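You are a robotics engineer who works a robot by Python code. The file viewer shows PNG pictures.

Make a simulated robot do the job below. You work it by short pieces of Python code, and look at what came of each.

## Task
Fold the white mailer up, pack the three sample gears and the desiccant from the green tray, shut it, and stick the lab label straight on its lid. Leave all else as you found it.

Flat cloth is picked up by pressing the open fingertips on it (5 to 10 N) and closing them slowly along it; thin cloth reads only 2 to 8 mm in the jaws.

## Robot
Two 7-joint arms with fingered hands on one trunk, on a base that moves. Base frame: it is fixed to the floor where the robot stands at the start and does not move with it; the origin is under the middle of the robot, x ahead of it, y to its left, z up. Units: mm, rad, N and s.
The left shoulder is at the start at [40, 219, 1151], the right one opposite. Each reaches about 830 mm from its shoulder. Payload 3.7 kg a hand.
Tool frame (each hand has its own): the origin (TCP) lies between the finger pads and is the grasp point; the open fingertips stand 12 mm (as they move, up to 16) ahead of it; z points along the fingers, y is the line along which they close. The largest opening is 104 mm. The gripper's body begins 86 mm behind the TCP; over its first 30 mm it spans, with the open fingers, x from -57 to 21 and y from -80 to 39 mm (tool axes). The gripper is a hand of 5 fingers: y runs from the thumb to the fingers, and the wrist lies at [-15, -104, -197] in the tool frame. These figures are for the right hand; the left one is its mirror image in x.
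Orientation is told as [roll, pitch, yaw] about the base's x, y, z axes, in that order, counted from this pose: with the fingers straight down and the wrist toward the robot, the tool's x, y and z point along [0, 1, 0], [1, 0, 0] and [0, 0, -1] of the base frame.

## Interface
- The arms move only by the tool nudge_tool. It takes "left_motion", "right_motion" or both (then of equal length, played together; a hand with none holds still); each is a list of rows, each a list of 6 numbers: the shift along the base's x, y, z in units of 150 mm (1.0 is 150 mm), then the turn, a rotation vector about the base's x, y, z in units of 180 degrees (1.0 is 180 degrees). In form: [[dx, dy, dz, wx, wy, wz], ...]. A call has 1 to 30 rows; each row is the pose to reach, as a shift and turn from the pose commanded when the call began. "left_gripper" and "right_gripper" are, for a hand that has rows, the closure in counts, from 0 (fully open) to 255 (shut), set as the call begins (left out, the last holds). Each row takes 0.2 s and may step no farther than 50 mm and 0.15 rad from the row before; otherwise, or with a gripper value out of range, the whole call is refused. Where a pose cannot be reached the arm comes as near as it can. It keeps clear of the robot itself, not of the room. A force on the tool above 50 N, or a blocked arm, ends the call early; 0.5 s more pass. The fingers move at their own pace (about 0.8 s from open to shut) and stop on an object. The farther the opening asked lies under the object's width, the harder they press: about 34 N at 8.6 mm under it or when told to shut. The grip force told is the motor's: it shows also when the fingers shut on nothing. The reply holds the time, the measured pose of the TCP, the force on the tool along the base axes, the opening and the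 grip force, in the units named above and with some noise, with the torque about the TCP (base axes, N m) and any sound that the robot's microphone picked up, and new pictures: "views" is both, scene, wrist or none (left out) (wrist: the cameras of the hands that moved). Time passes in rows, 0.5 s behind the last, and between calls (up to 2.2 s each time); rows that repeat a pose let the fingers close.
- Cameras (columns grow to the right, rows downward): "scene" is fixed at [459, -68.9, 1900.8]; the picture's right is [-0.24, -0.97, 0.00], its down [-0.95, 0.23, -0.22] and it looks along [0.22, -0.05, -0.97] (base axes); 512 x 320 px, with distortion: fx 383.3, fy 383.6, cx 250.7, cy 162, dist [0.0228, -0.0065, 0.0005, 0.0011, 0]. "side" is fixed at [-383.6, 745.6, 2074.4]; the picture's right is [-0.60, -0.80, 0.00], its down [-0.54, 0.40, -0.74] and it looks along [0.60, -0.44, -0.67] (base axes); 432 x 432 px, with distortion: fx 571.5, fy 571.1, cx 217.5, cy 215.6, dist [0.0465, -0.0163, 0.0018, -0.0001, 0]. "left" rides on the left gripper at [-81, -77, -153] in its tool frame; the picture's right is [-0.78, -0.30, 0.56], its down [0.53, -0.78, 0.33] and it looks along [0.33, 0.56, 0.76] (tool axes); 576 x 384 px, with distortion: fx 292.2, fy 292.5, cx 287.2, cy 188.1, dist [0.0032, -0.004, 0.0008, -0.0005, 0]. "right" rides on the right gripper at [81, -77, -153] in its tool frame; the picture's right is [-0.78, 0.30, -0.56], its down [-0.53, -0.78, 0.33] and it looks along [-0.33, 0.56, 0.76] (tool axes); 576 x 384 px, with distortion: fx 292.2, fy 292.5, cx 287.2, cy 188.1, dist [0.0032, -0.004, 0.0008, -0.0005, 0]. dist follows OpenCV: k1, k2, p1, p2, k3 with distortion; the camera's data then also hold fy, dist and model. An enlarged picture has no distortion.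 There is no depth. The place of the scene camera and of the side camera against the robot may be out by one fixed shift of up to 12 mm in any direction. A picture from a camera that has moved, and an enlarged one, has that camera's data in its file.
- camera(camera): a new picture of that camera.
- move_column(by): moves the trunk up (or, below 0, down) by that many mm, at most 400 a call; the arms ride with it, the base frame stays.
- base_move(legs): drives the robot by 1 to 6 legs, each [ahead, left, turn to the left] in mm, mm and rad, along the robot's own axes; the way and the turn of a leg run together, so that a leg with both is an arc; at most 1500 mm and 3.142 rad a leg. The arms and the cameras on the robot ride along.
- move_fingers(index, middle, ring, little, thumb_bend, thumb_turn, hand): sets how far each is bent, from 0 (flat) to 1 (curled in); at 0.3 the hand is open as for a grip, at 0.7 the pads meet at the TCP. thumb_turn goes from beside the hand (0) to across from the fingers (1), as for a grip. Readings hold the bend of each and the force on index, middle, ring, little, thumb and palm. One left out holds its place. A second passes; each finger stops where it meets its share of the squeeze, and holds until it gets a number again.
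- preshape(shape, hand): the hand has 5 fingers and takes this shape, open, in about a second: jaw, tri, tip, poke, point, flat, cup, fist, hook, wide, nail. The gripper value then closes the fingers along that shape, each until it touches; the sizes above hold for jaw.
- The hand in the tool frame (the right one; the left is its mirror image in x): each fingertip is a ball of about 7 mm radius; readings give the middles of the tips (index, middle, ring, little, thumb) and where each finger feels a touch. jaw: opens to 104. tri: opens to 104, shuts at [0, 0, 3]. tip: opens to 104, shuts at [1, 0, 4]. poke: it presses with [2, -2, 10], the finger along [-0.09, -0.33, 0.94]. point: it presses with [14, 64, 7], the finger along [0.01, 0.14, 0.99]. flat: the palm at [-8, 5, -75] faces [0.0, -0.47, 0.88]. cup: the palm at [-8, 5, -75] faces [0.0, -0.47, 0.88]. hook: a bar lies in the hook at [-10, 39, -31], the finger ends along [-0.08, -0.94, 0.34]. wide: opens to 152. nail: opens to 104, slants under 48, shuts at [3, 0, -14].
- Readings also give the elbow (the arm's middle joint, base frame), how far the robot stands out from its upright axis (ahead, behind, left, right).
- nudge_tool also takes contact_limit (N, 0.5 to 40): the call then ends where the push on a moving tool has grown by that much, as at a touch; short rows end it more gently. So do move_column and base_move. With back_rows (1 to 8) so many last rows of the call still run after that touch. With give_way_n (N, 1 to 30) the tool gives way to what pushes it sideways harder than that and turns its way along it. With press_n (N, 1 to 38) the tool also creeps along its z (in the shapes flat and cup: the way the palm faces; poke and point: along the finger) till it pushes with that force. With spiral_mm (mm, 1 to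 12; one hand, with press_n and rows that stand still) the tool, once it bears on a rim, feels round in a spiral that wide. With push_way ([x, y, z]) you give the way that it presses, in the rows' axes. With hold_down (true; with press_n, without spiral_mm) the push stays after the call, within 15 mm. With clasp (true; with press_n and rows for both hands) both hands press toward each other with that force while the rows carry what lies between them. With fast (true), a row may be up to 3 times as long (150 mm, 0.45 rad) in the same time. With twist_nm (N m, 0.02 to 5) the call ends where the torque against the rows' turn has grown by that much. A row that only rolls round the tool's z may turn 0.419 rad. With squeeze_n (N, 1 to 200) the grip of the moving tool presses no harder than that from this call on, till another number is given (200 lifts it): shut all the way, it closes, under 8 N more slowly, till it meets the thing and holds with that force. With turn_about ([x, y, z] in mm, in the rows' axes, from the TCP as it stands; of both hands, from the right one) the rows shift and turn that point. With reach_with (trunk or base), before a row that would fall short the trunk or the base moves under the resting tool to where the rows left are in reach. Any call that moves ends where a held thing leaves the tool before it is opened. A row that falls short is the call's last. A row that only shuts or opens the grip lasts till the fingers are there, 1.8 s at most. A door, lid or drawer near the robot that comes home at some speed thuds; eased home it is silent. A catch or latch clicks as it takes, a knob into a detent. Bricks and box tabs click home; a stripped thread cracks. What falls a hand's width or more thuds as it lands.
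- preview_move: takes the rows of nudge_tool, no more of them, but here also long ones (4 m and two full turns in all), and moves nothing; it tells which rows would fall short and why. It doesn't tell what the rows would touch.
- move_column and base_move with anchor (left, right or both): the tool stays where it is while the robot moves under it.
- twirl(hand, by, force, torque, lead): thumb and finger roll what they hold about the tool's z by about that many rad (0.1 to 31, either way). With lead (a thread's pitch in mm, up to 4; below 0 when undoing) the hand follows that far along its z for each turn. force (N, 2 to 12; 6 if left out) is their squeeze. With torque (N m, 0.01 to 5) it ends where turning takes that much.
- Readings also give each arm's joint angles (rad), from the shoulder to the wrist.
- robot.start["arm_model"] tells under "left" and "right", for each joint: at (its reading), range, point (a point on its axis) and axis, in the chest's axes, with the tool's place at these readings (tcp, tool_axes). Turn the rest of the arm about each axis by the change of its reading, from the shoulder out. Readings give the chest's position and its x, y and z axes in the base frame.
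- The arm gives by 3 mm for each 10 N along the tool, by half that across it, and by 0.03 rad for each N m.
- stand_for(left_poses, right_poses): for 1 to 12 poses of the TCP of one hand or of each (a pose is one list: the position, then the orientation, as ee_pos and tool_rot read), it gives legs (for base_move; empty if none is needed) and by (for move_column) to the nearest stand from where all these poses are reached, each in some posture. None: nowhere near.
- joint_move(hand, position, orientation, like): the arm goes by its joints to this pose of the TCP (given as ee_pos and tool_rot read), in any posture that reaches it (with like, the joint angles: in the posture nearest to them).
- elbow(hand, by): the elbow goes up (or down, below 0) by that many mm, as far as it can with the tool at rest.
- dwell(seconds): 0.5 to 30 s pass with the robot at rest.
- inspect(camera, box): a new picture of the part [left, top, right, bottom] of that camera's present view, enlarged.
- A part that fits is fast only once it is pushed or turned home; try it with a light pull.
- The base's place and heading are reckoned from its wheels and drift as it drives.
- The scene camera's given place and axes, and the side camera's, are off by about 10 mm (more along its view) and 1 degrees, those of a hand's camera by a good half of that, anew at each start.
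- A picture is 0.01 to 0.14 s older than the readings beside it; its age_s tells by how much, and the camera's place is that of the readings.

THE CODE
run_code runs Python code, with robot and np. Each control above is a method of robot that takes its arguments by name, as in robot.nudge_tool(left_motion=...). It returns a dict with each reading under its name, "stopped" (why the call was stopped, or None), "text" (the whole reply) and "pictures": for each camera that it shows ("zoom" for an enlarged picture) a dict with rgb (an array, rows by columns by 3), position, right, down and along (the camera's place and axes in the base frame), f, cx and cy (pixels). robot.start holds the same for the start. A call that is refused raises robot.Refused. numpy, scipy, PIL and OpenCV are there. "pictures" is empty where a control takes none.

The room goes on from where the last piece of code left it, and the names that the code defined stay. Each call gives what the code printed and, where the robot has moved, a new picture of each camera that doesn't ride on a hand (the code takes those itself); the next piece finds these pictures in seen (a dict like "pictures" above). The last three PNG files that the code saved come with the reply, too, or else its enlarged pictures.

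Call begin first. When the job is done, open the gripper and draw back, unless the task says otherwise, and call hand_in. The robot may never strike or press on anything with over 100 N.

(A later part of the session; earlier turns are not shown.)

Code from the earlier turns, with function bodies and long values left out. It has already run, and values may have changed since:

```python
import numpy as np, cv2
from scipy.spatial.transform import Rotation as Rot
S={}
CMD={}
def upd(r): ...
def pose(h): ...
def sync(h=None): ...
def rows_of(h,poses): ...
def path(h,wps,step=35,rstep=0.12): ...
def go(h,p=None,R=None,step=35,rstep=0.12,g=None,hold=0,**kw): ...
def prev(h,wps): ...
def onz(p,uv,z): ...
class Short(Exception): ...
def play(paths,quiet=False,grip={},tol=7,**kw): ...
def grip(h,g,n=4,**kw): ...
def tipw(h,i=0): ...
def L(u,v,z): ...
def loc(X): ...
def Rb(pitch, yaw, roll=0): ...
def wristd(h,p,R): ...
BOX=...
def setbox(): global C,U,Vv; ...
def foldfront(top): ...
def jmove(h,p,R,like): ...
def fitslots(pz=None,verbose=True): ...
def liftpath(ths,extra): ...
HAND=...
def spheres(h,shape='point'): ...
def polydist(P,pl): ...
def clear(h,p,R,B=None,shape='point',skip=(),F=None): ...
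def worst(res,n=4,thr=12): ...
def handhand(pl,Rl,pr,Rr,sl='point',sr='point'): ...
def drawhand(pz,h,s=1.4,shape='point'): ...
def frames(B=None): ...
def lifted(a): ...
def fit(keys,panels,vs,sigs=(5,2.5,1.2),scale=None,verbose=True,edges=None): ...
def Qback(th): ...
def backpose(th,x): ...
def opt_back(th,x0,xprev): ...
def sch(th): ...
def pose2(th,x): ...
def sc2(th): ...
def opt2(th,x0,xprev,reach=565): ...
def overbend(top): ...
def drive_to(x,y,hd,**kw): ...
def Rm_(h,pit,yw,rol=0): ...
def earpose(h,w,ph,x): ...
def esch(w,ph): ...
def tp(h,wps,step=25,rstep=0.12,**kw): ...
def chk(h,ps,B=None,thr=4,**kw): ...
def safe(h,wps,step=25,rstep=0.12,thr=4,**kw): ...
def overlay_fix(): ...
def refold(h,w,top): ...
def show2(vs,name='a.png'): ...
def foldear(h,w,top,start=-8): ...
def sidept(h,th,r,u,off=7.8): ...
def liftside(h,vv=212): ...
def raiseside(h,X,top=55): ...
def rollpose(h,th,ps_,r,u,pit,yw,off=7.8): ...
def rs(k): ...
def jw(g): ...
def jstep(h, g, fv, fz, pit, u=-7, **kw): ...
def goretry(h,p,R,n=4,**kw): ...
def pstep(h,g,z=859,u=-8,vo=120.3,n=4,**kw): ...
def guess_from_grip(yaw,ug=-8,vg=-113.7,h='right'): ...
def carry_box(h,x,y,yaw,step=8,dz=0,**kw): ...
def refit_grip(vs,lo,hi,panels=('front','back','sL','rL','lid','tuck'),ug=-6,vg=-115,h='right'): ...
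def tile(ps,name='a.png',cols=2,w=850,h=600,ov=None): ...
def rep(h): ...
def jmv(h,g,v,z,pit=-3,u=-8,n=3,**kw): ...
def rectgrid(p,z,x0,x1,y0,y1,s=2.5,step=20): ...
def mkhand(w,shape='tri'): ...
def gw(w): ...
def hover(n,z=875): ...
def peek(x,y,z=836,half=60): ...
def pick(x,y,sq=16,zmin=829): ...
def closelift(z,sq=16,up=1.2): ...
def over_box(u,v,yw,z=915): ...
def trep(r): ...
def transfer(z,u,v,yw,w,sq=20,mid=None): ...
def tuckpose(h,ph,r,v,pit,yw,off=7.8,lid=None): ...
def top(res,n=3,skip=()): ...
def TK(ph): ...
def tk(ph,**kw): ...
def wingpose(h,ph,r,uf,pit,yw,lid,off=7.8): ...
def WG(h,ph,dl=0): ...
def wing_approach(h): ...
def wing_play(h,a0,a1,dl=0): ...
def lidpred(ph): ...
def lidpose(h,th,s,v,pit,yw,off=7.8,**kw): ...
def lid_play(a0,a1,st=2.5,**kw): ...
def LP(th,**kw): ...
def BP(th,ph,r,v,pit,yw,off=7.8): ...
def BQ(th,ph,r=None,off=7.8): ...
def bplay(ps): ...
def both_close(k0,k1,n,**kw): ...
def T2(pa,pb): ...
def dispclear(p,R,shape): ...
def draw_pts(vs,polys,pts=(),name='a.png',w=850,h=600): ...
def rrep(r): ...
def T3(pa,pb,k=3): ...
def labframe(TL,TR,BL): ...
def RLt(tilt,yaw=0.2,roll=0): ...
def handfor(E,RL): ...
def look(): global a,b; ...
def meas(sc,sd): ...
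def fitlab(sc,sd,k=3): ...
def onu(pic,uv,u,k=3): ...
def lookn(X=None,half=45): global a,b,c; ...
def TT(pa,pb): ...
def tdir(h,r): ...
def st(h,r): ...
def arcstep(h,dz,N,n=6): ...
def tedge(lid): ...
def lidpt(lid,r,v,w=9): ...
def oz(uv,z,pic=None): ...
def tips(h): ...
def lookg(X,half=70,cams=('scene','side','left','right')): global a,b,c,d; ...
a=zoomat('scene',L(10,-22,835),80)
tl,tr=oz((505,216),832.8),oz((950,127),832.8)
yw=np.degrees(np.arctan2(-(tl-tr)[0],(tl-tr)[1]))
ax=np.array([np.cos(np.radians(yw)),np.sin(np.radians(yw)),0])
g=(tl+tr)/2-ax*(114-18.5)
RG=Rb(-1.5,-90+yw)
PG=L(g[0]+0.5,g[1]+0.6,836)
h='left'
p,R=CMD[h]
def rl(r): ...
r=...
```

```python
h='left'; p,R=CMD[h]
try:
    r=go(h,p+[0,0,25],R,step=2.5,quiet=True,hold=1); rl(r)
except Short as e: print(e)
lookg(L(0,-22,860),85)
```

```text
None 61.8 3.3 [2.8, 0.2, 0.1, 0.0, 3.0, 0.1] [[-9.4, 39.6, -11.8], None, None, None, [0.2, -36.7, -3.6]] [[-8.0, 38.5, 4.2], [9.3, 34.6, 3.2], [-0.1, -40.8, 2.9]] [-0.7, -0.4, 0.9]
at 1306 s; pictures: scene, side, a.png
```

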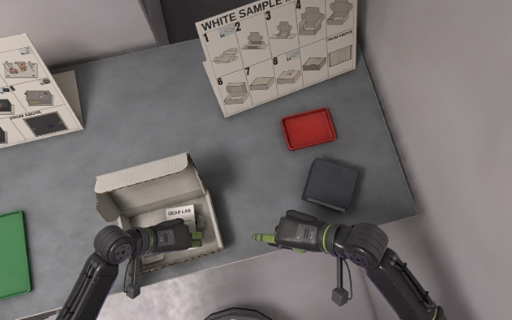

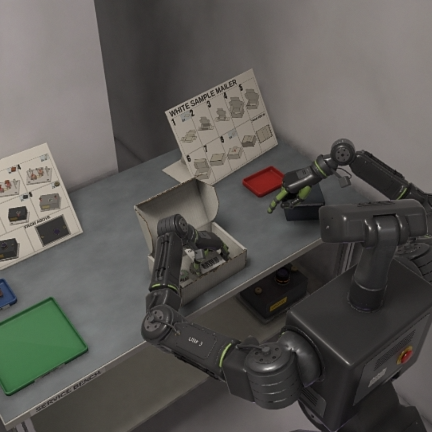

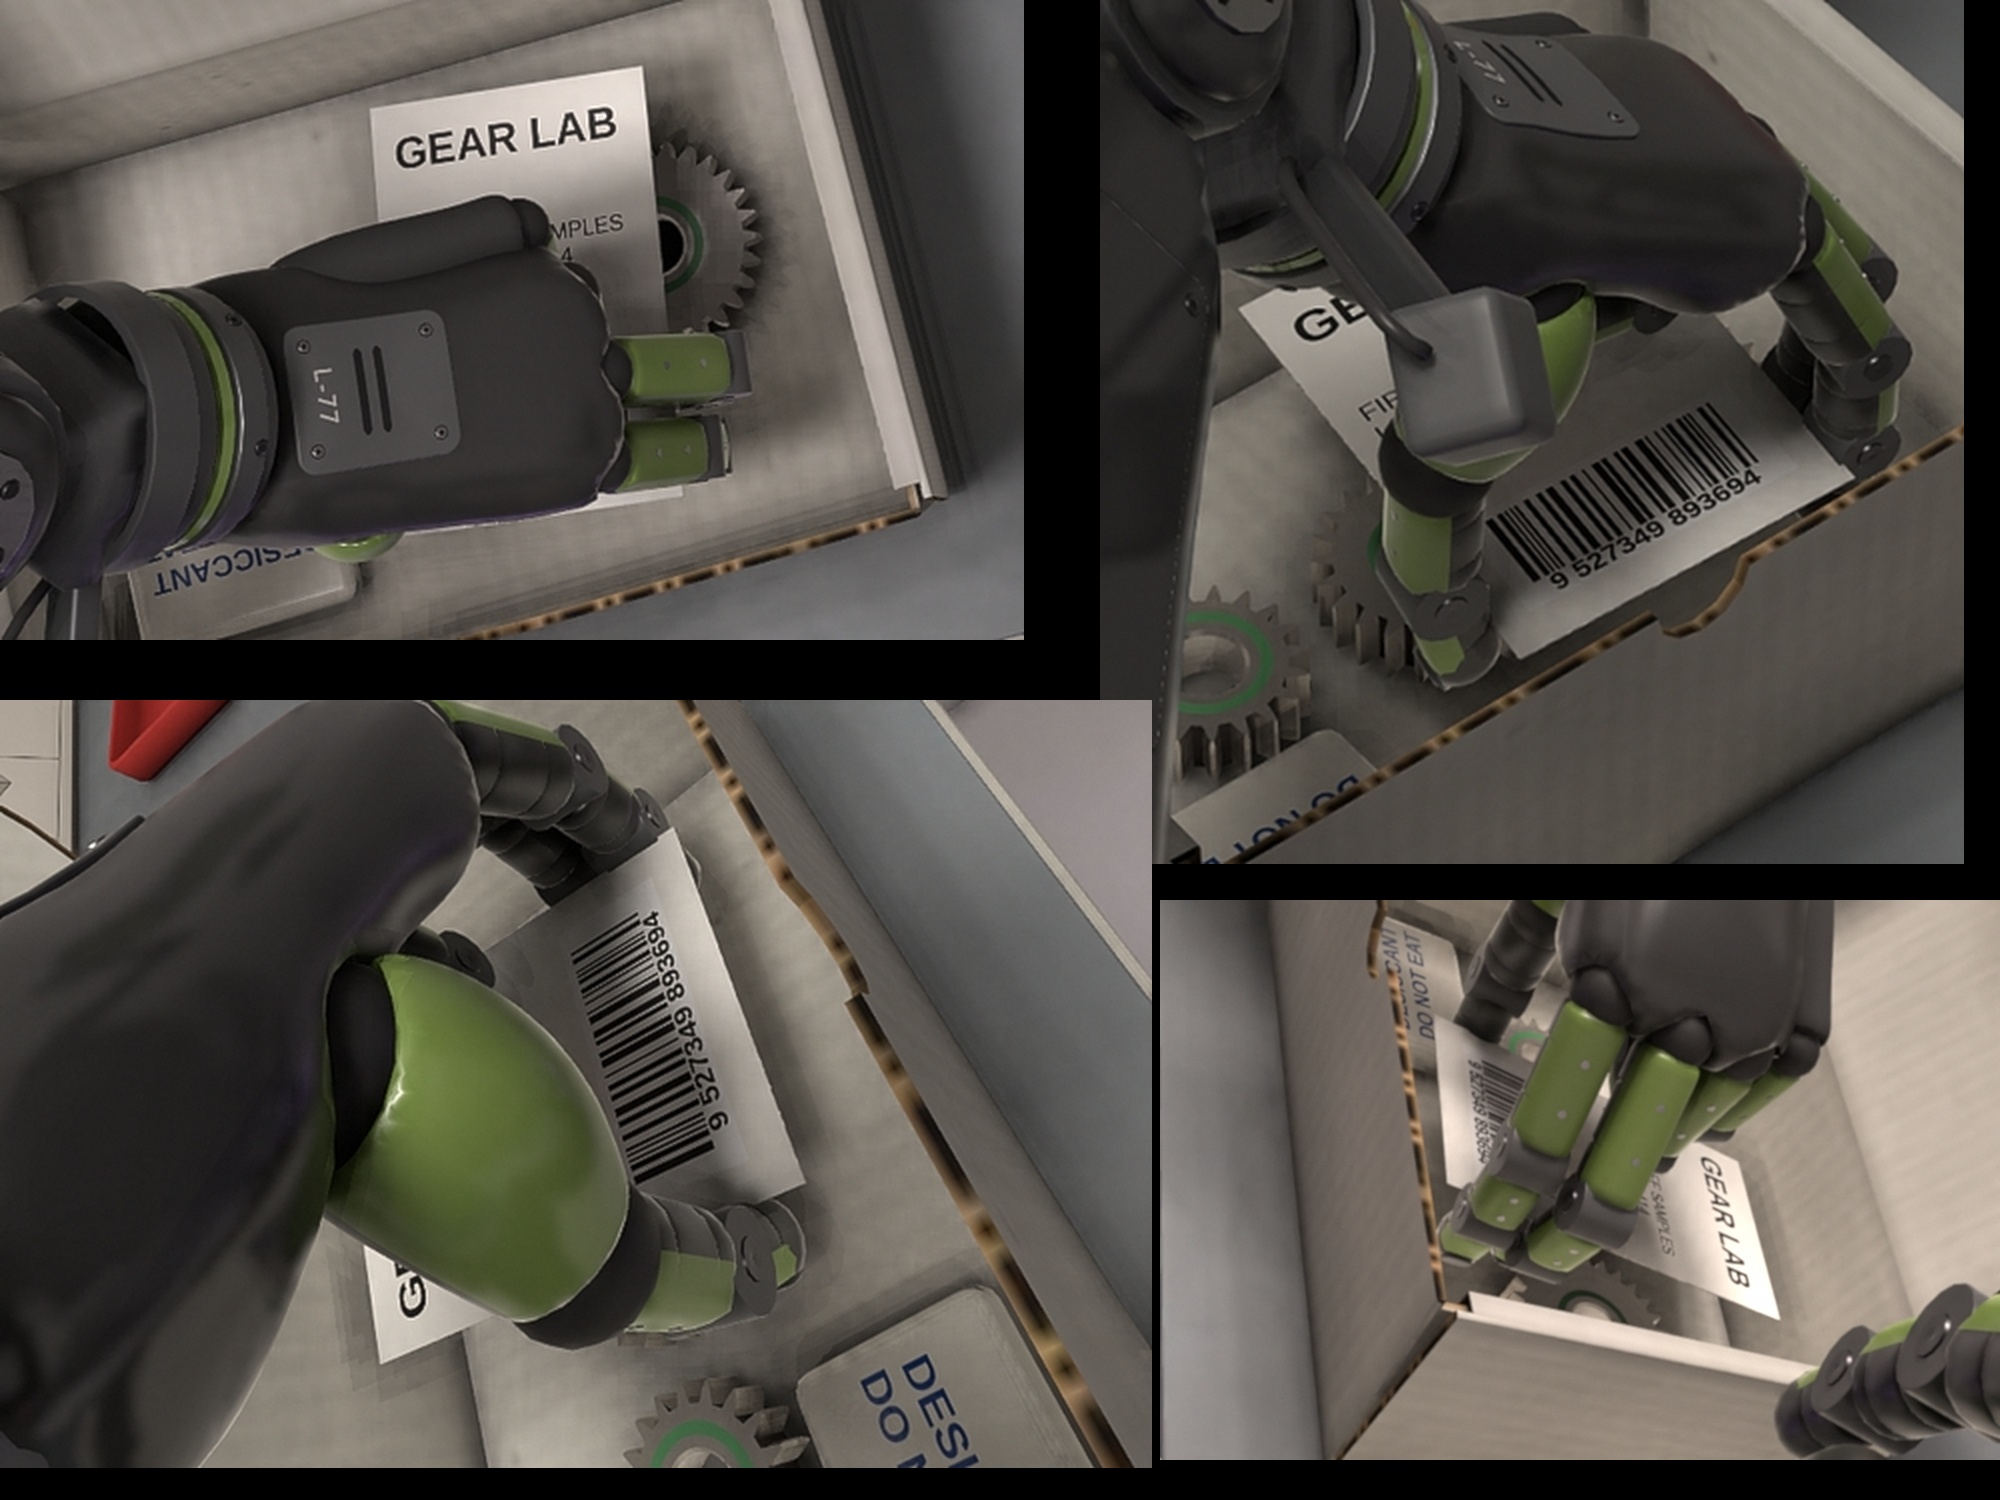

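```python
E0,RL0=fitlab({'TL':(371,109),'TR':(642,66),'BR':(681,497)},{'TL':(140,308),'BL':(415,657),'BR':(753,475)},k=2)
P0,RH0=CMD['left']; print(loc(P0))
EH=L(39,-20,935); RLH=RLt(8,0,0)   # far edge, label pose for the hand-over
pl,Rl=handfor(EH,RLH); print('left',loc(pl),Rot.from_matrix(Rl@Rb(0,-90).T).as_rotvec(degrees=True).round(1),top(clear('left',pl,Rl,shape=mkhand(62)),3),wristd('left',pl,Rl))
pin=EH+RLH@np.array([-114+13,0,0]); print('pinch',loc(pin))
Rr=Rb(-82,0); pr=pin-Rr@np.array([0,0,3])
HAND['l62']=dict(HAND[mkhand(62)])
for dd in (0,20,50):
    print(dd,top(clear('right',pr-dd*Rr[:,2],Rr,shape=mkhand(18)),3),handhand(pl,Rl,pr-dd*Rr[:,2],Rr,sl='l62',sr='tmp'),wristd('right',pr-dd*Rr[:,2],Rr))
prev('left',[(P0+[0,0,70],RH0),(pl,Rl)]); prev('right',[(L(-130,-120,990),Rb(-50,25)),(pr-50*Rr[:,2],Rr),(pr,Rr)]);
```

```text
edge [ 62.1 -34.8 864.3] yaw -8.60 tilt 2.3 roll -7.9 res 0.69
[-30.57 -16.98 861.4 ]
left [-55.09 -15.35 942.02] [6.4 6.  3.6] [(32, 'idx3', 'front'), (40, 'mid3', 'front'), (41, 'th3', 'front')] 523.7983376905859
pinch [-61.02 -20.   949.06]
0 [(21, 'th2', 'front'), (23, 'th3', 'front'), (37, 'th1', 'front')] (18, 'rng1', 'mid3') 403.5758540258651
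20 [(30, 'th3', 'front'), (34, 'th2', 'front'), (56, 'th1', 'front')] (24, 'idx2', 'mid3') 389.68717333662886
50 [(47, 'th3', 'front'), (60, 'th2', 'front'), (72, 'idx3', 'front')] (44, 'idx2', 'mid3') 369.90543079099297
every row is in reach
left fingertips at the last pose, as now bent (base frame): [[502.0, 53.0, 934.0], [518.0, 59.0, 934.0], [536.0, 95.0, 1000.0], [548.0, 96.0, 1005.0], [501.0, 133.0, 944.0]]
right hand would fall short: row 1 (row 1: joint 4 at its end (1 is at the shoulder); short by 4.0 mm and 0.017 rad; another posture of the arm reaches the last pose; with reach_with the robot looks for a place from which the rows are in reach)
right fingertips at the last pose, as now bent (base frame): [[506.0, 101.0, 1010.0], [441.0, 74.0, 950.0], [435.0, 59.0, 948.0], [432.0, 47.0, 948.0], [474.0, 104.0, 983.0]]
at 1306 s; pictures: scene, side
```

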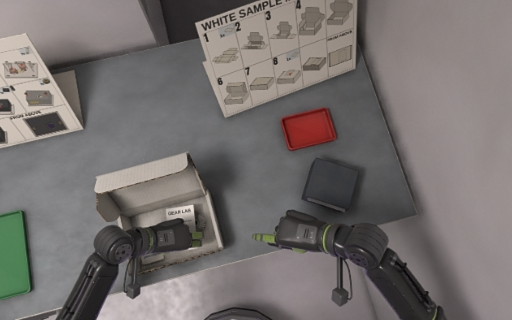

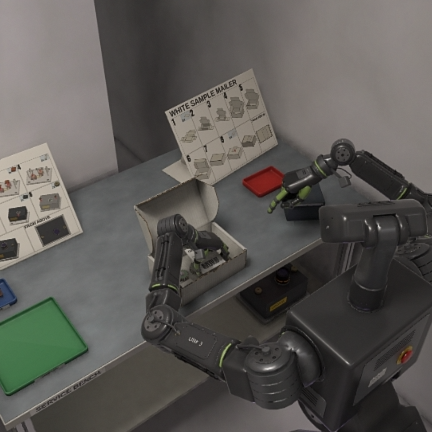

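```python
h='left'
r=play({h:path(h,[(P0+[0,0,70]-4*U,RH0),(pl,Rl)],step=5,rstep=0.03)},quiet=True); rl(r)
h='right'; sync(h); print(loc(pose(h)[0]))
upd(robot.preshape(shape='tri',hand=h)); sync(h); grip(h,gw(20),n=4,squeeze_n=8); print(S['right_width'])
wps=[(L(-95,-190,975),Rb(-45,25)),(L(-110,-100,965),Rb(-72,8)),(pr-50*Rr[:,2],Rr)]
ps=path(h,wps,step=18); print([int(wristd(h,*x)) for x in ps]); chk(h,ps,shape=mkhand(20),thr=8); print(min(handhand(pl,Rl,*x,sl='l62',sr='tmp') for x in ps))
r=robot.preview_move(right_motion=rows_of(h,ps[:30])); print(r['text'][:200])
if 'every row is in reach' in r['text']:
    play({h:ps},quiet=True); r=upd(robot.dwell(seconds=0.5)); rl(r); rep('right')
    lookg(L(-45,-20,950),85)
```

```text
None 60.4 3.3 [3.0, 0.3, 0.0, 0.0, 3.3, 0.0] [[-8.6, 39.0, -12.2], [9.5, 41.4, -11.7], None, None, [-0.6, -35.9, -3.3]] [[-8.8, 39.1, 2.8], [9.3, 34.6, 3.2], [0.5, -40.7, 3.0]] [-1.0, -0.3, -0.3]
[ -89.57 -261.77  988.6 ]
18.9
[398, 377, 356, 336, 317, 299, 284, 272, 262, 258, 260, 267, 279, 295, 307, 321, 336, 352, 369]
 path check right clear
(29, 'idx1', 'idx3')
every row is in reach
right fingertips at the last pose, as now bent (base frame): [[455.0, 95.0, 972.0], [455.0, 77.0, 972.0], [394.0, 58.0, 957.0], [388.0, 47.0, 957.0], [449.0, 85.0, 938.0]]
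None 60.4 3.3 [2.8, 0.2, 0.0, 0.0, 3.3, 0.0] [[-8.7, 38.3, -11.7], [8.8, 41.2, -12.5], None, None, [-0.1, -35.7, -4.4]] [[-8.8, 39.1, 2.8], [9.3, 34.6, 3.2], [0.5, -40.7, 3.0]] [-0.2, 0.0, 0.1]
w 18.9 gf 0.1 F [0.6, -0.6, -0.2] ff [0.0, 0.0, 0.0, 0.0, 0.0, 0.0] idx [-105.8  -12.1  972.3] th [-112.6  -20.6  936.9] tcp [-112.3  -20.8  955.5]
at 1321 s; pictures: scene, side, a.png
```

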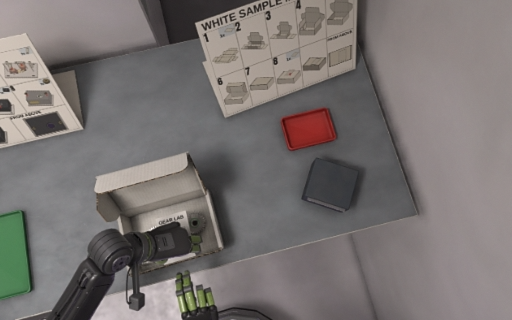

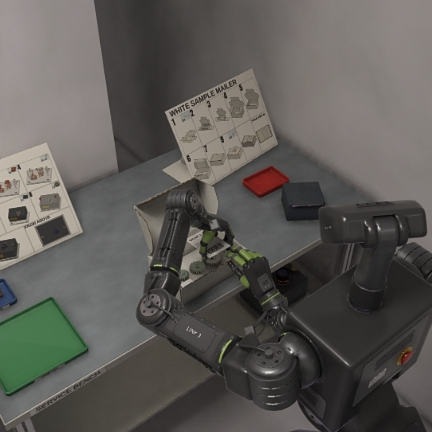

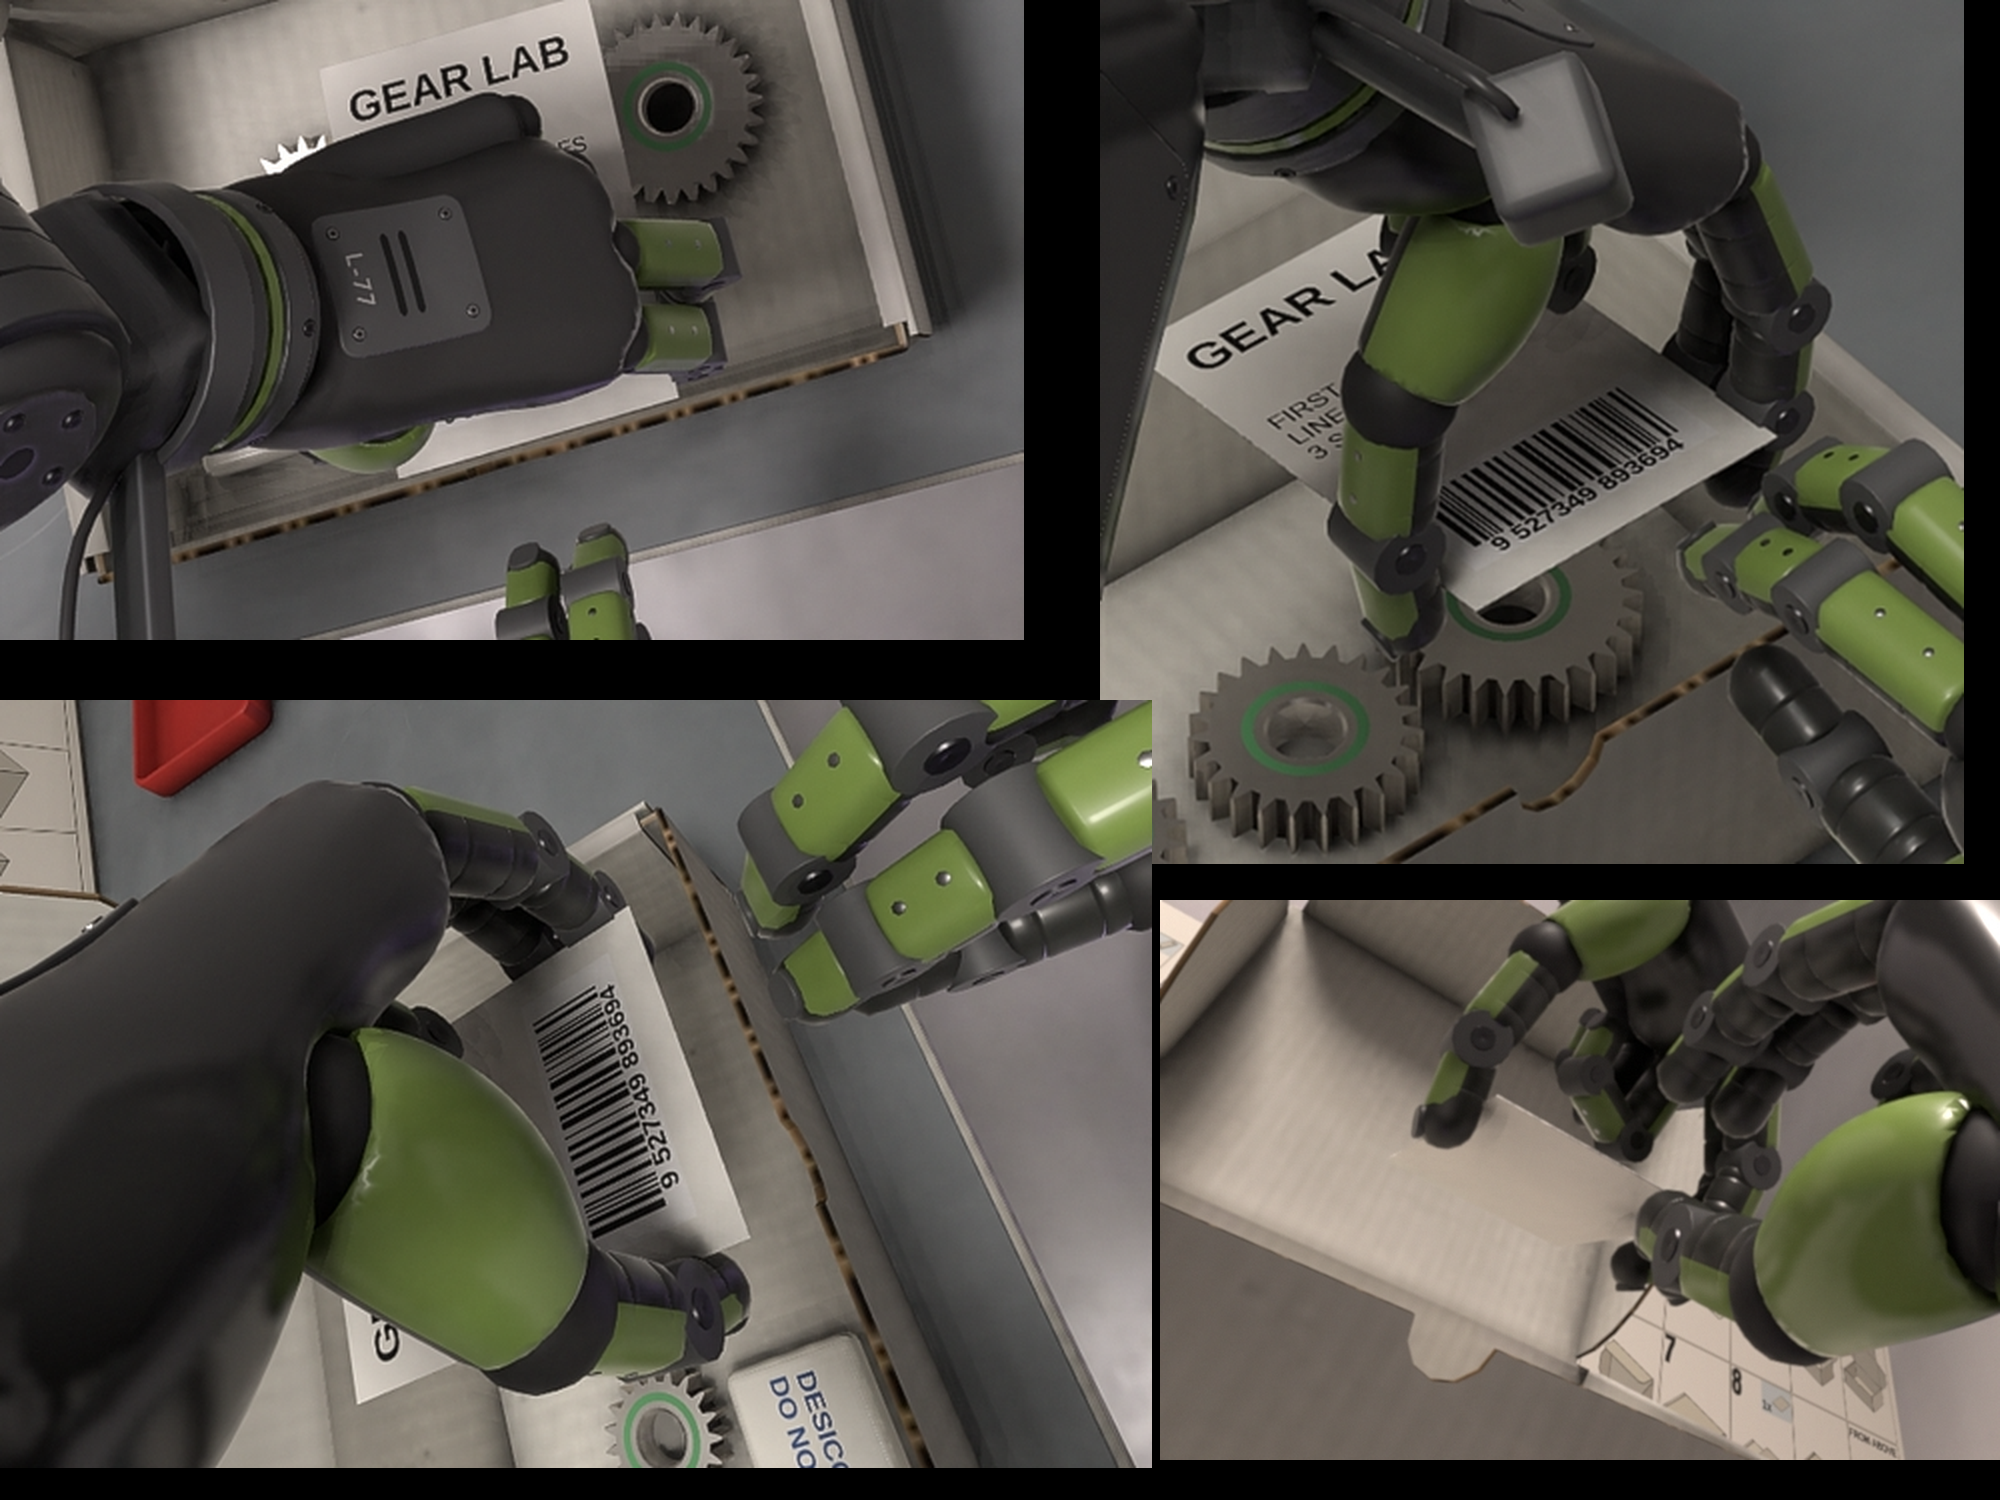

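```python
E0,RL0=fitlab({'TL':(320,70),'BL':(397,477),'BR':(678,398)},{'TL':(54,371),'BL':(378,611),'BR':(675,435)},k=2)
print('idx',TT((534,574),(1713,556)),loc(tipw('right',0)).round(1))
pin=E0+RL0@np.array([-114+13,0,0]); print('pinch',loc(pin))
h='right'
y_,t_,r_=Rot.from_matrix(RL0).as_euler('ZYX',degrees=True)
Rr=RL0@Rot.from_euler('z',-np.radians(BOX['yaw'])).as_matrix()@Rb(-90,0)
pr=pin-Rr@np.array([0,-1.2,3])+0.5*U+2*Vv+[0,0,2]
print(loc(pr),top(clear(h,pr,Rr,shape=mkhand(19)),2))
go(h,pr-30*Rr[:,2],Rr,step=6,rstep=0.03,quiet=True); r=go(h,pr,Rr,step=2.5,quiet=True,contact_limit=1.5); print(r['stopped']); r=upd(robot.dwell(seconds=0.5)); rl(r); rep(h)
lookg(L(-55,-20,950),60)
```

```text
edge [ 36.8 -21.2 929.9] yaw -0.92 tilt 11.0 roll -1.1 res 7.21
idx (array([-107.6,  -13.6,  971.6]), 0.31) [-105.8  -12.1  972.3]
pinch [-62.36 -19.58 949.22]
[-64.57 -17.51 952.98] [(26, 'th2', 'front'), (27, 'th3', 'front')]
None
None 59.9 2.6 [3.0, 0.3, 0.1, 0.1, 3.1, 0.0] [[-8.8, 39.7, -12.2], None, None, None, [-0.8, -36.3, -4.5]] [[-8.8, 39.1, 2.8], [9.3, 34.6, 3.2], [-0.9, -40.9, 2.5]] [-0.3, 0.1, -0.1]
w 18.9 gf 0.2 F [-0.8, 1.1, -0.6] ff [0.0, 0.0, 0.0, 0.0, 0.0, 0.1] idx [-57.5  -8.5 969.3] th [-66.2 -17.4 934.5] tcp [-65.  -17.4 953. ]
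at 1325 s; pictures: scene, side, a.png
```

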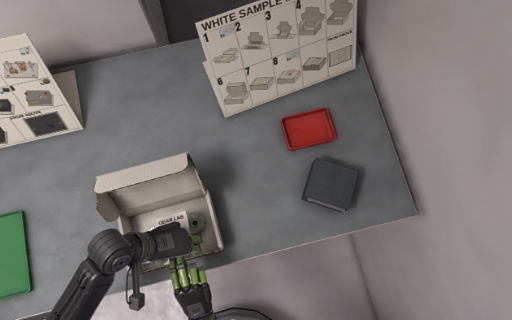

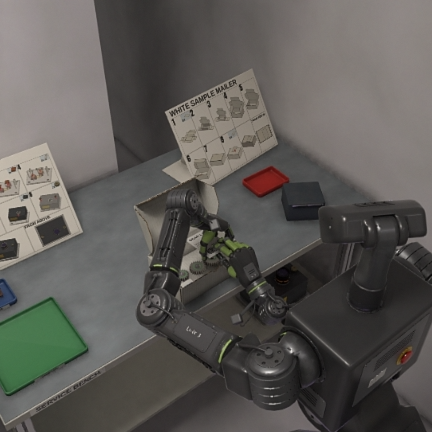

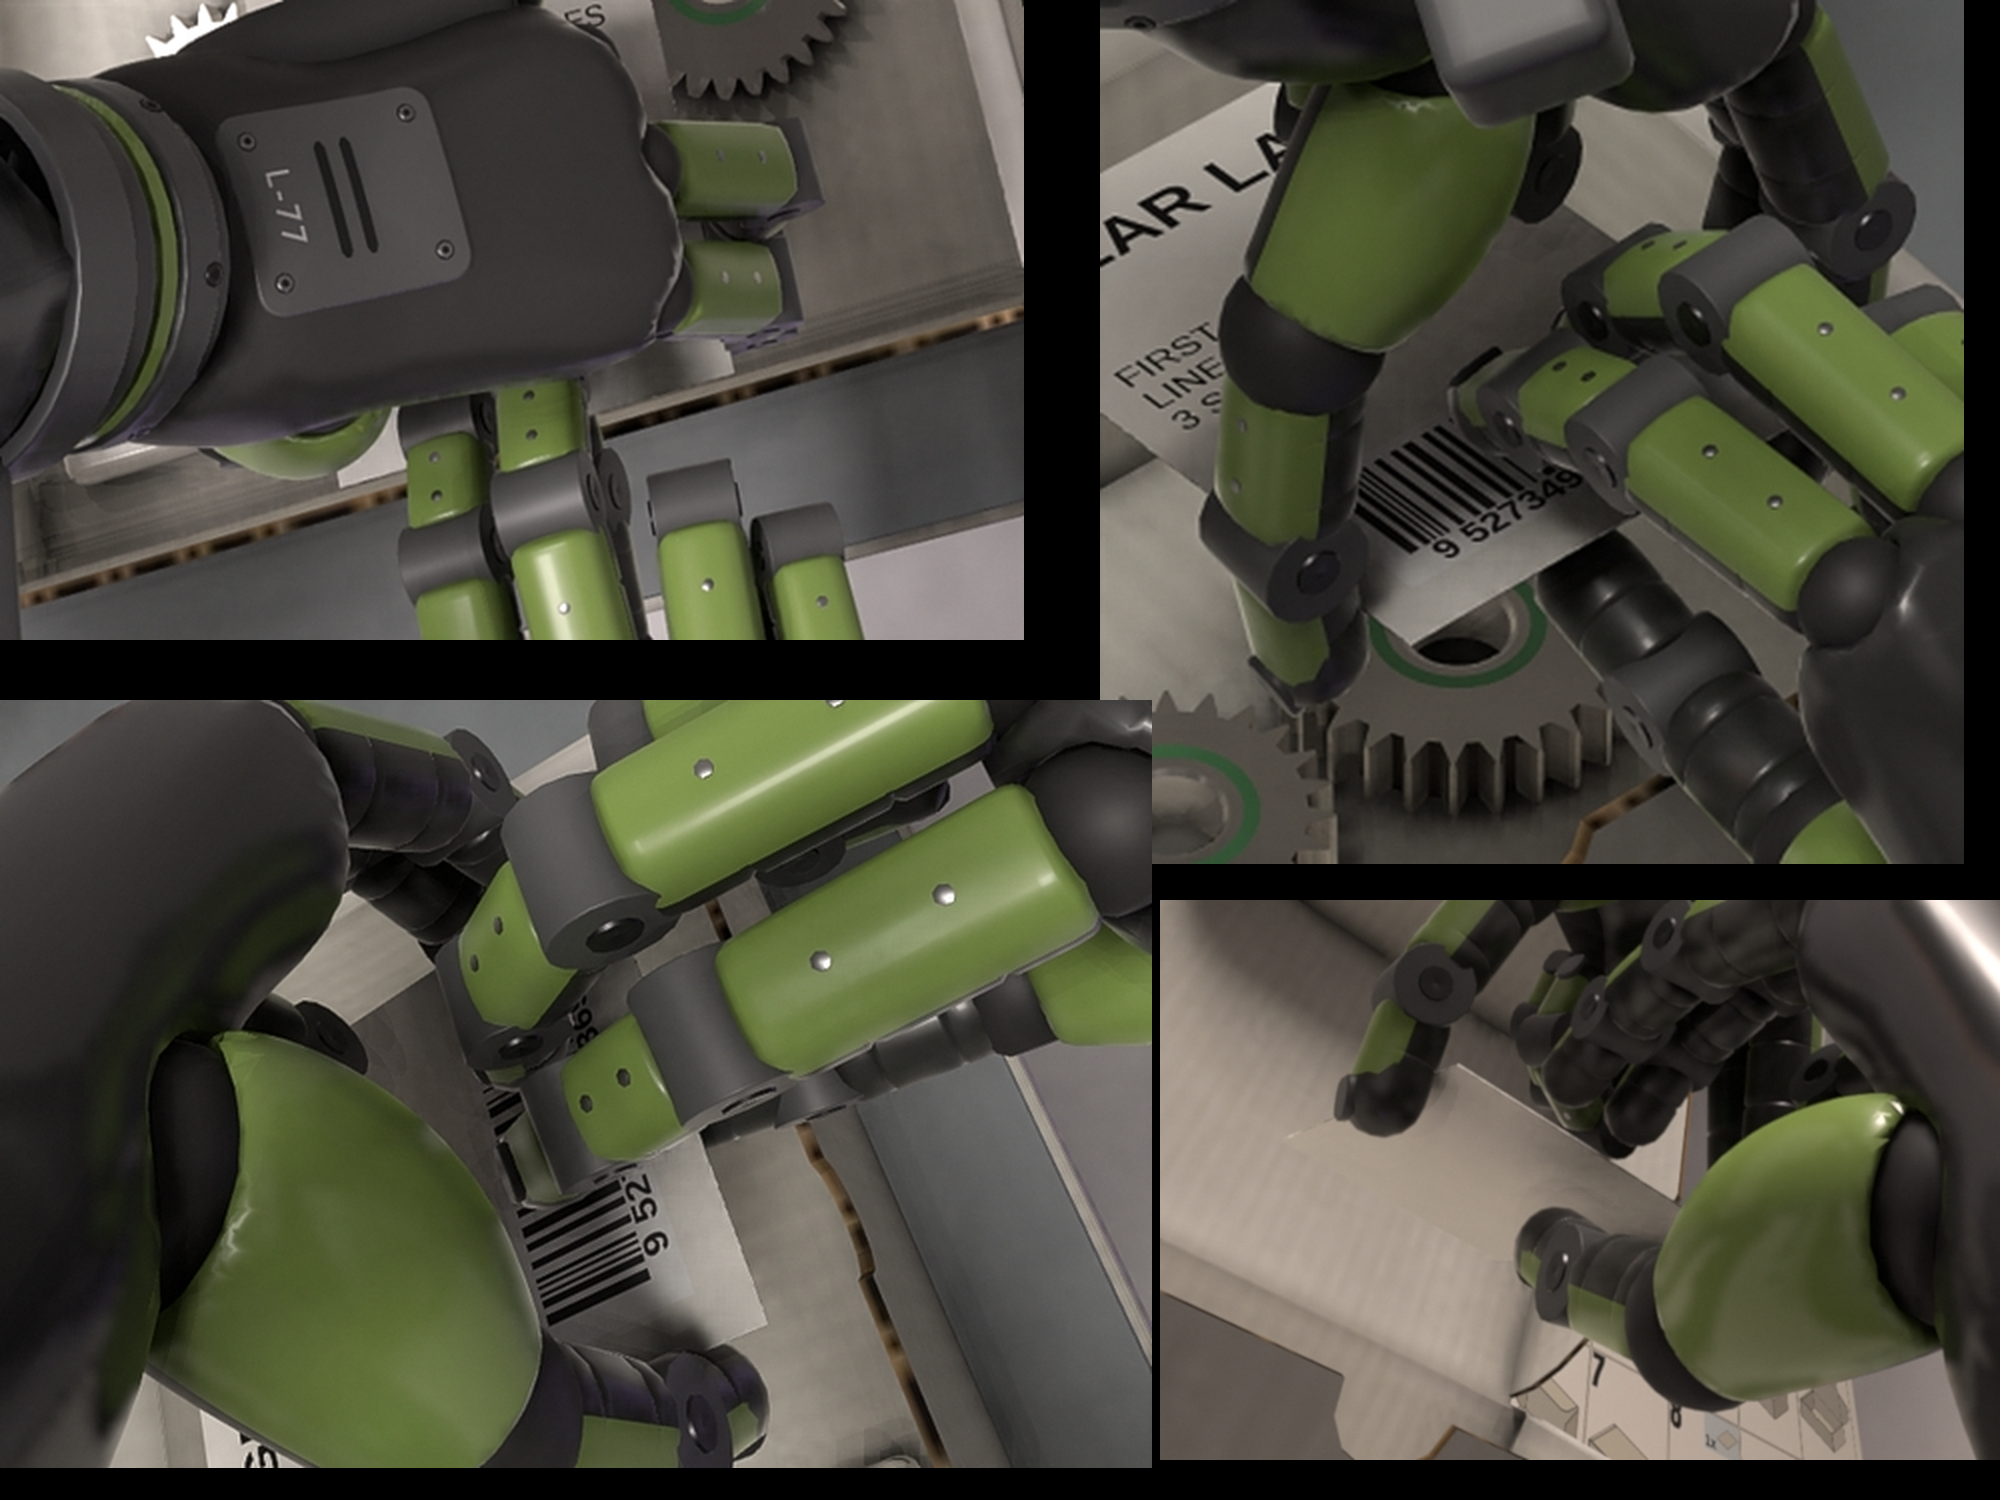

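```python
bl,e=TT((340,487),(1412,645)); br=loc(onz(a,np.array([[735,375]])/2-0.25,bl[2])[0]); print(bl,e,br.round(1))
h='right'; p,R=CMD[h]
mid=(bl+br)/2; want=mid+np.array([13*np.cos(0.16),0,-13*np.sin(0.16)]); now=(loc(tipw(h,0))+loc(tipw(h,1)))/4+loc(tipw(h,4))/2-np.array([1.6,1.5,1.5]); print(want.round(1),now.round(1))
d=np.clip(want-now,-4,4)
if np.linalg.norm(d)>1.5: go(h,p+d[0]*U+d[1]*Vv+[0,0,d[2]],R,step=1.5,quiet=True)
try:
    r=grip(h,gw(6),n=3,squeeze_n=6); rep(h); rl(r)
    r=grip(h,255,n=5,squeeze_n=7); rep(h); rl(r); print(r.get('right_touch'),S['right_fingertips'])
except Short as e: print(e)
lookg(L(-55,-20,950),60)
```

```text
[-74.8  18.7 951.1] 0.15 [-75.1 -57.3 951.1]
[-62.1 -19.3 949. ] [-63.8 -19.  950.5]
w 6.9 gf 5.7 F [0.4, -0.5, -0.1] ff [0.5, 0.8, 0.0, 0.1, 0.8, 0.0] idx [-59.4  -8.4 957.5] th [-62.8 -16.9 947.6] tcp [-63.2 -18.1 951.5]
None 58.4 2.5 [1.8, 0.3, 0.0, 0.1, 2.4, 0.0] [[-8.4, 39.7, -16.9], [9.7, 41.7, -15.2], None, None, [-1.2, -33.9, -4.2]] [[-8.6, 37.9, 3.3], [9.9, 33.5, 2.3], [-0.4, -39.0, 2.9]] [0.2, -0.2, -0.6]
w 6.0 gf 6.7 F [0.2, 0.5, 0.9] ff [1.1, 1.6, 0.0, 0.1, 1.9, 0.0] idx [-58.6  -9.9 956.2] th [-62.7 -16.8 947.6] tcp [-63.1 -18.1 951.5]
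None 57.3 3.0 [2.2, 0.8, 0.0, 0.0, 3.0, 0.0] [[-8.7, 40.4, -17.4], [8.6, 40.7, -16.2], None, None, [0.3, -33.5, -2.8]] [[-8.1, 36.7, 3.1], [8.0, 32.8, 3.4], [-0.4, -39.0, 2.9]] [-1.1, -0.3, -0.6]
[[7.8, 1.3, 2.5], [-9.2, 2.2, 2.9], None, None, [0.7, 0.8, 0.7]] [[8.1, 5.6, 3.3], [-8.8, 7.8, 3.3], [-24.2, -4.5, -65.7], [-36.6, -5.2, -71.1], [1.3, -3.7, 1.1]]
at 1329 s; pictures: scene, side, a.png
```

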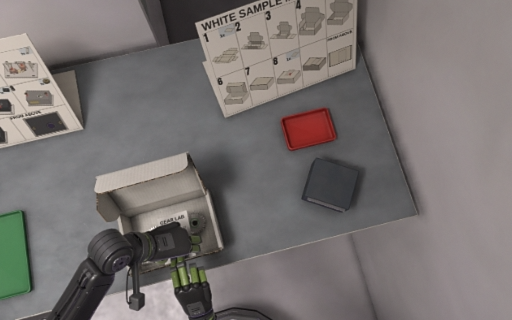

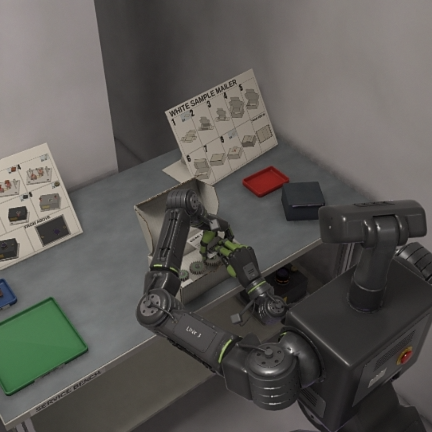

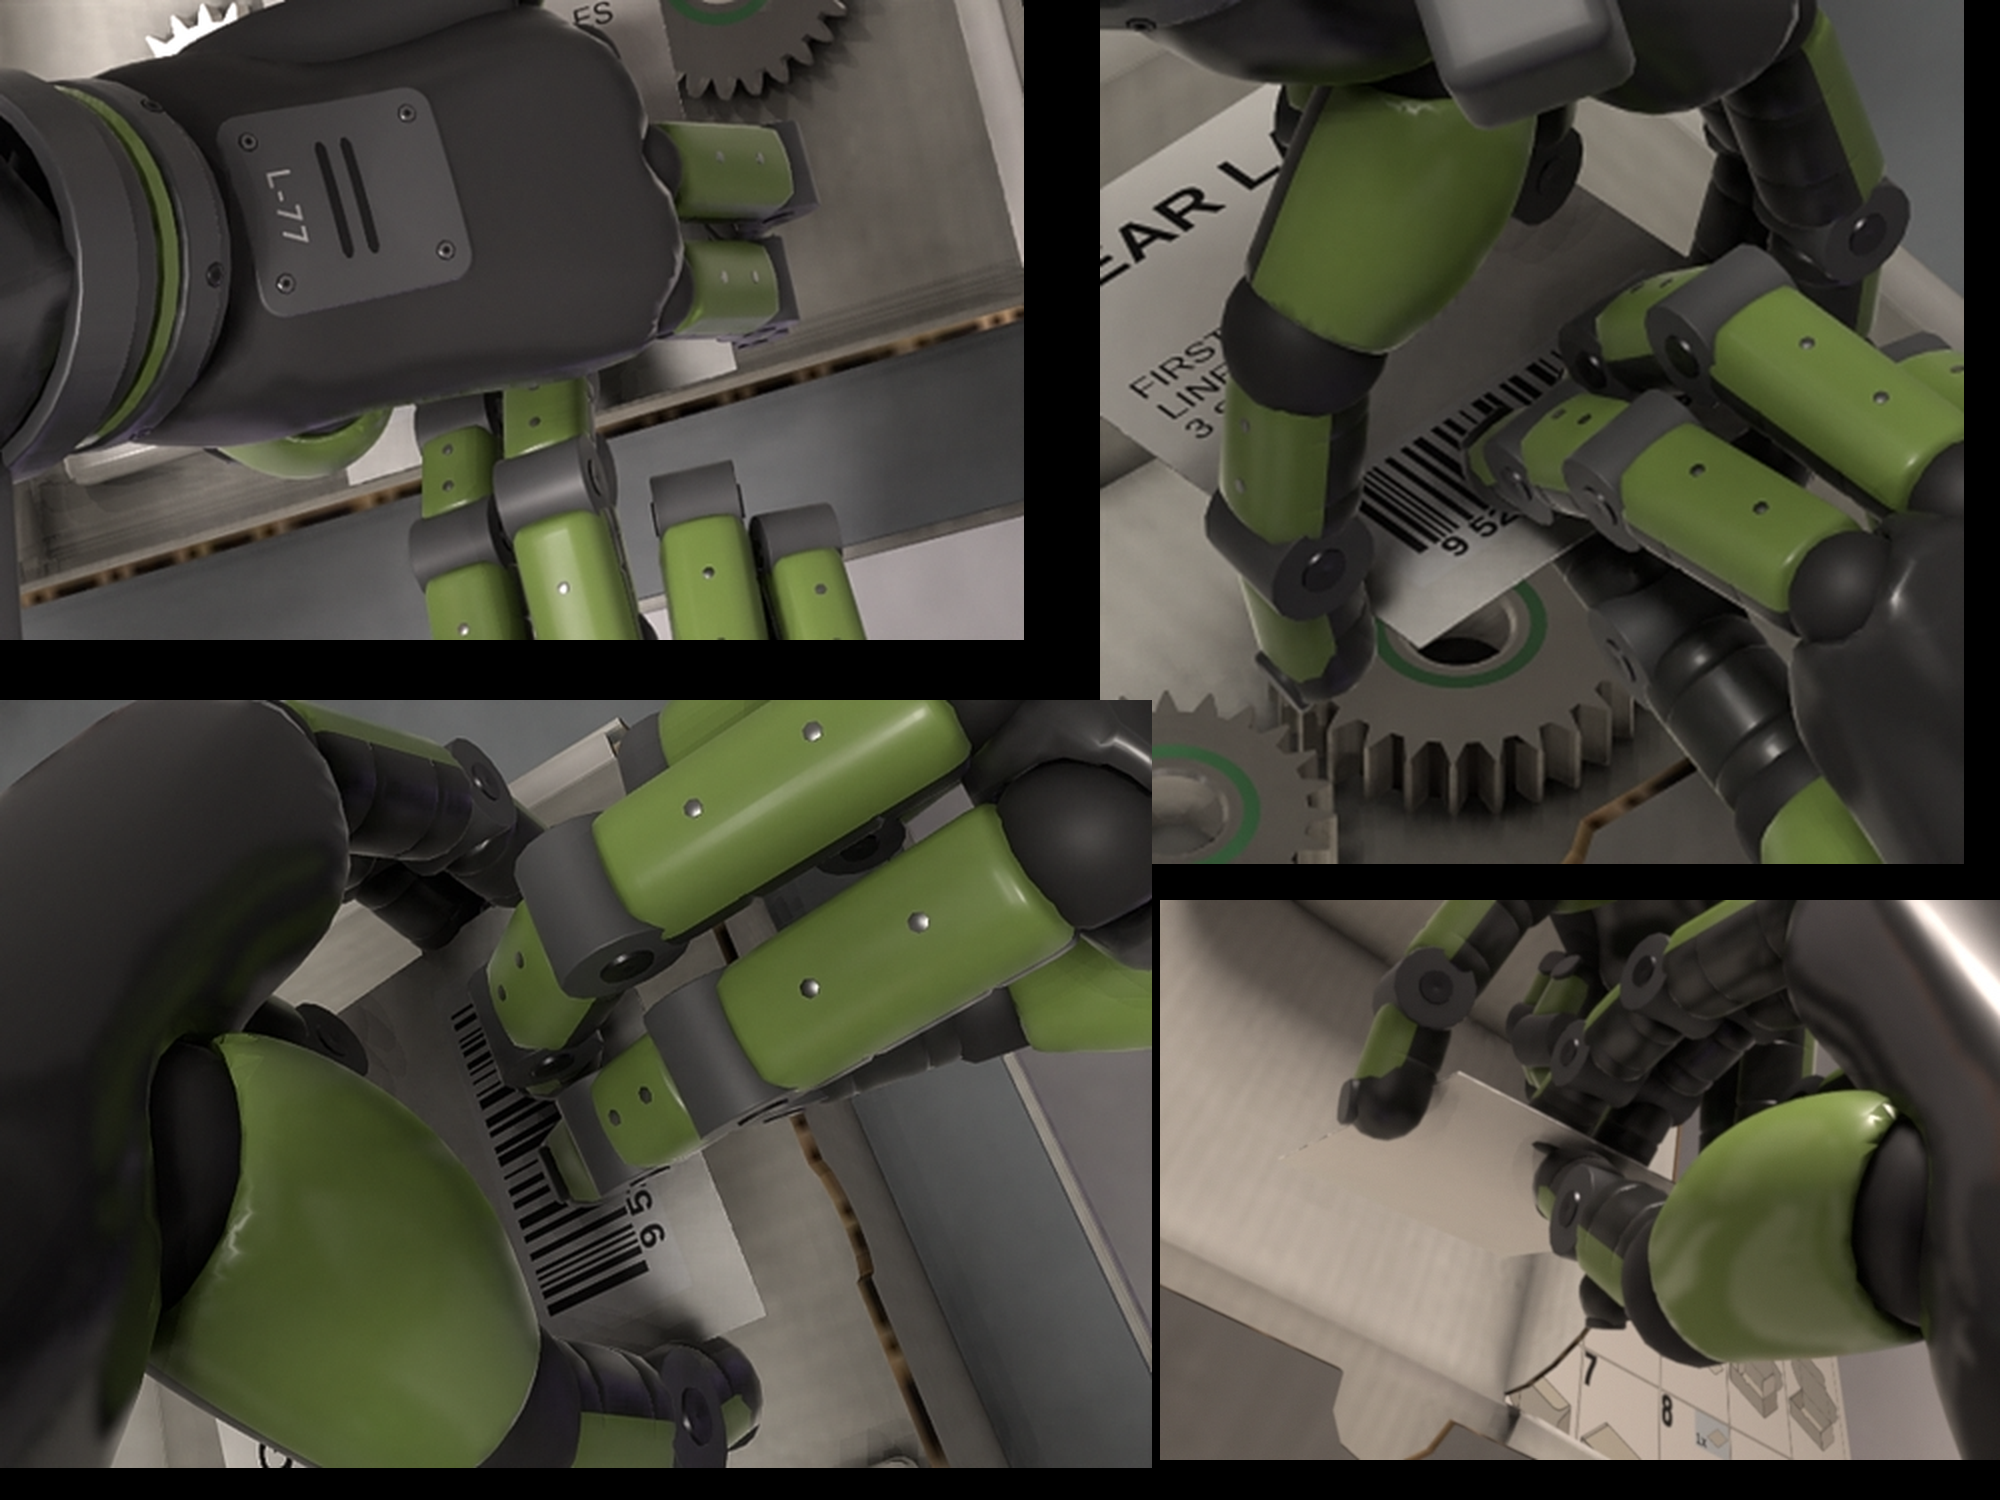

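```python
h='right'
def rr(r): print(r['stopped'],S['right_width'],S['right_grip_force'],S['right_finger forces'],r.get('right_touch'),[S['right_fingertips'][i] for i in (0,1,4)],S['right_bend'])
r=upd(robot.dwell(seconds=1)); rr(r); rl(r)
r=grip(h,255,n=5,squeeze_n=8); rr(r); rl(r)
r=upd(robot.dwell(seconds=1)); rr(r); rl(r)
```

```text
None 6.0 7.4 [1.1, 1.6, 0.1, 0.1, 1.9, 0.0] [[7.9, 0.8, 3.7], [-9.7, 1.9, 2.7], None, None, [0.0, 1.5, 0.7]] [[8.1, 5.6, 3.3], [-8.8, 7.8, 3.3], [1.3, -3.7, 1.1]] [0.71, 0.7, 1.0, 1.0, 0.73, 1.0]
None 57.3 2.9 [2.4, 0.8, 0.0, 0.1, 3.1, 0.1] [[-9.1, 40.2, -17.2], [8.6, 40.9, -16.1], None, None, [0.8, -33.8, -2.1]] [[-8.1, 36.7, 3.1], [8.0, 32.8, 3.4], [-0.4, -39.0, 2.9]] [-0.4, 0.0, 0.0]
None 4.5 7.6 [1.6, 2.7, 0.0, 0.1, 3.8, 0.1] [[7.5, 0.8, 3.0], [-9.6, 3.1, 3.7], None, None, [1.0, 0.7, 0.4]] [[8.1, 5.6, 3.3], [-8.8, 7.8, 3.3], [0.1, -3.5, 0.6]] [0.71, 0.7, 1.0, 1.0, 0.72, 1.0]
None 61.2 3.6 [3.1, 1.0, 0.0, 0.1, 3.3, 0.0] [[-9.8, 40.0, -17.8], [9.8, 40.7, -15.6], None, None, [-0.7, -34.2, -2.0]] [[-9.0, 36.8, 4.1], [8.0, 32.8, 3.4], [-0.4, -39.0, 2.9]] [-0.4, -0.6, -0.3]
None 4.5 8.0 [1.6, 2.7, 0.0, 0.0, 3.9, 0.0] [[7.4, 0.9, 2.8], [-9.7, 2.5, 2.9], None, None, [1.6, 0.6, 0.8]] [[8.1, 5.6, 3.3], [-8.8, 7.8, 3.3], [0.1, -3.5, 0.6]] [0.71, 0.7, 1.0, 1.0, 0.72, 1.0]
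None 61.2 2.7 [3.1, 0.8, 0.1, 0.0, 3.4, 0.1] [[-8.6, 39.3, -17.7], [8.9, 41.3, -15.7], None, None, [-0.5, -33.8, -2.8]] [[-9.0, 36.8, 4.1], [8.0, 32.8, 3.4], [-0.2, -39.3, 4.1]] [0.1, -0.4, -1.7]
at 1332 s; pictures: scene, side
```

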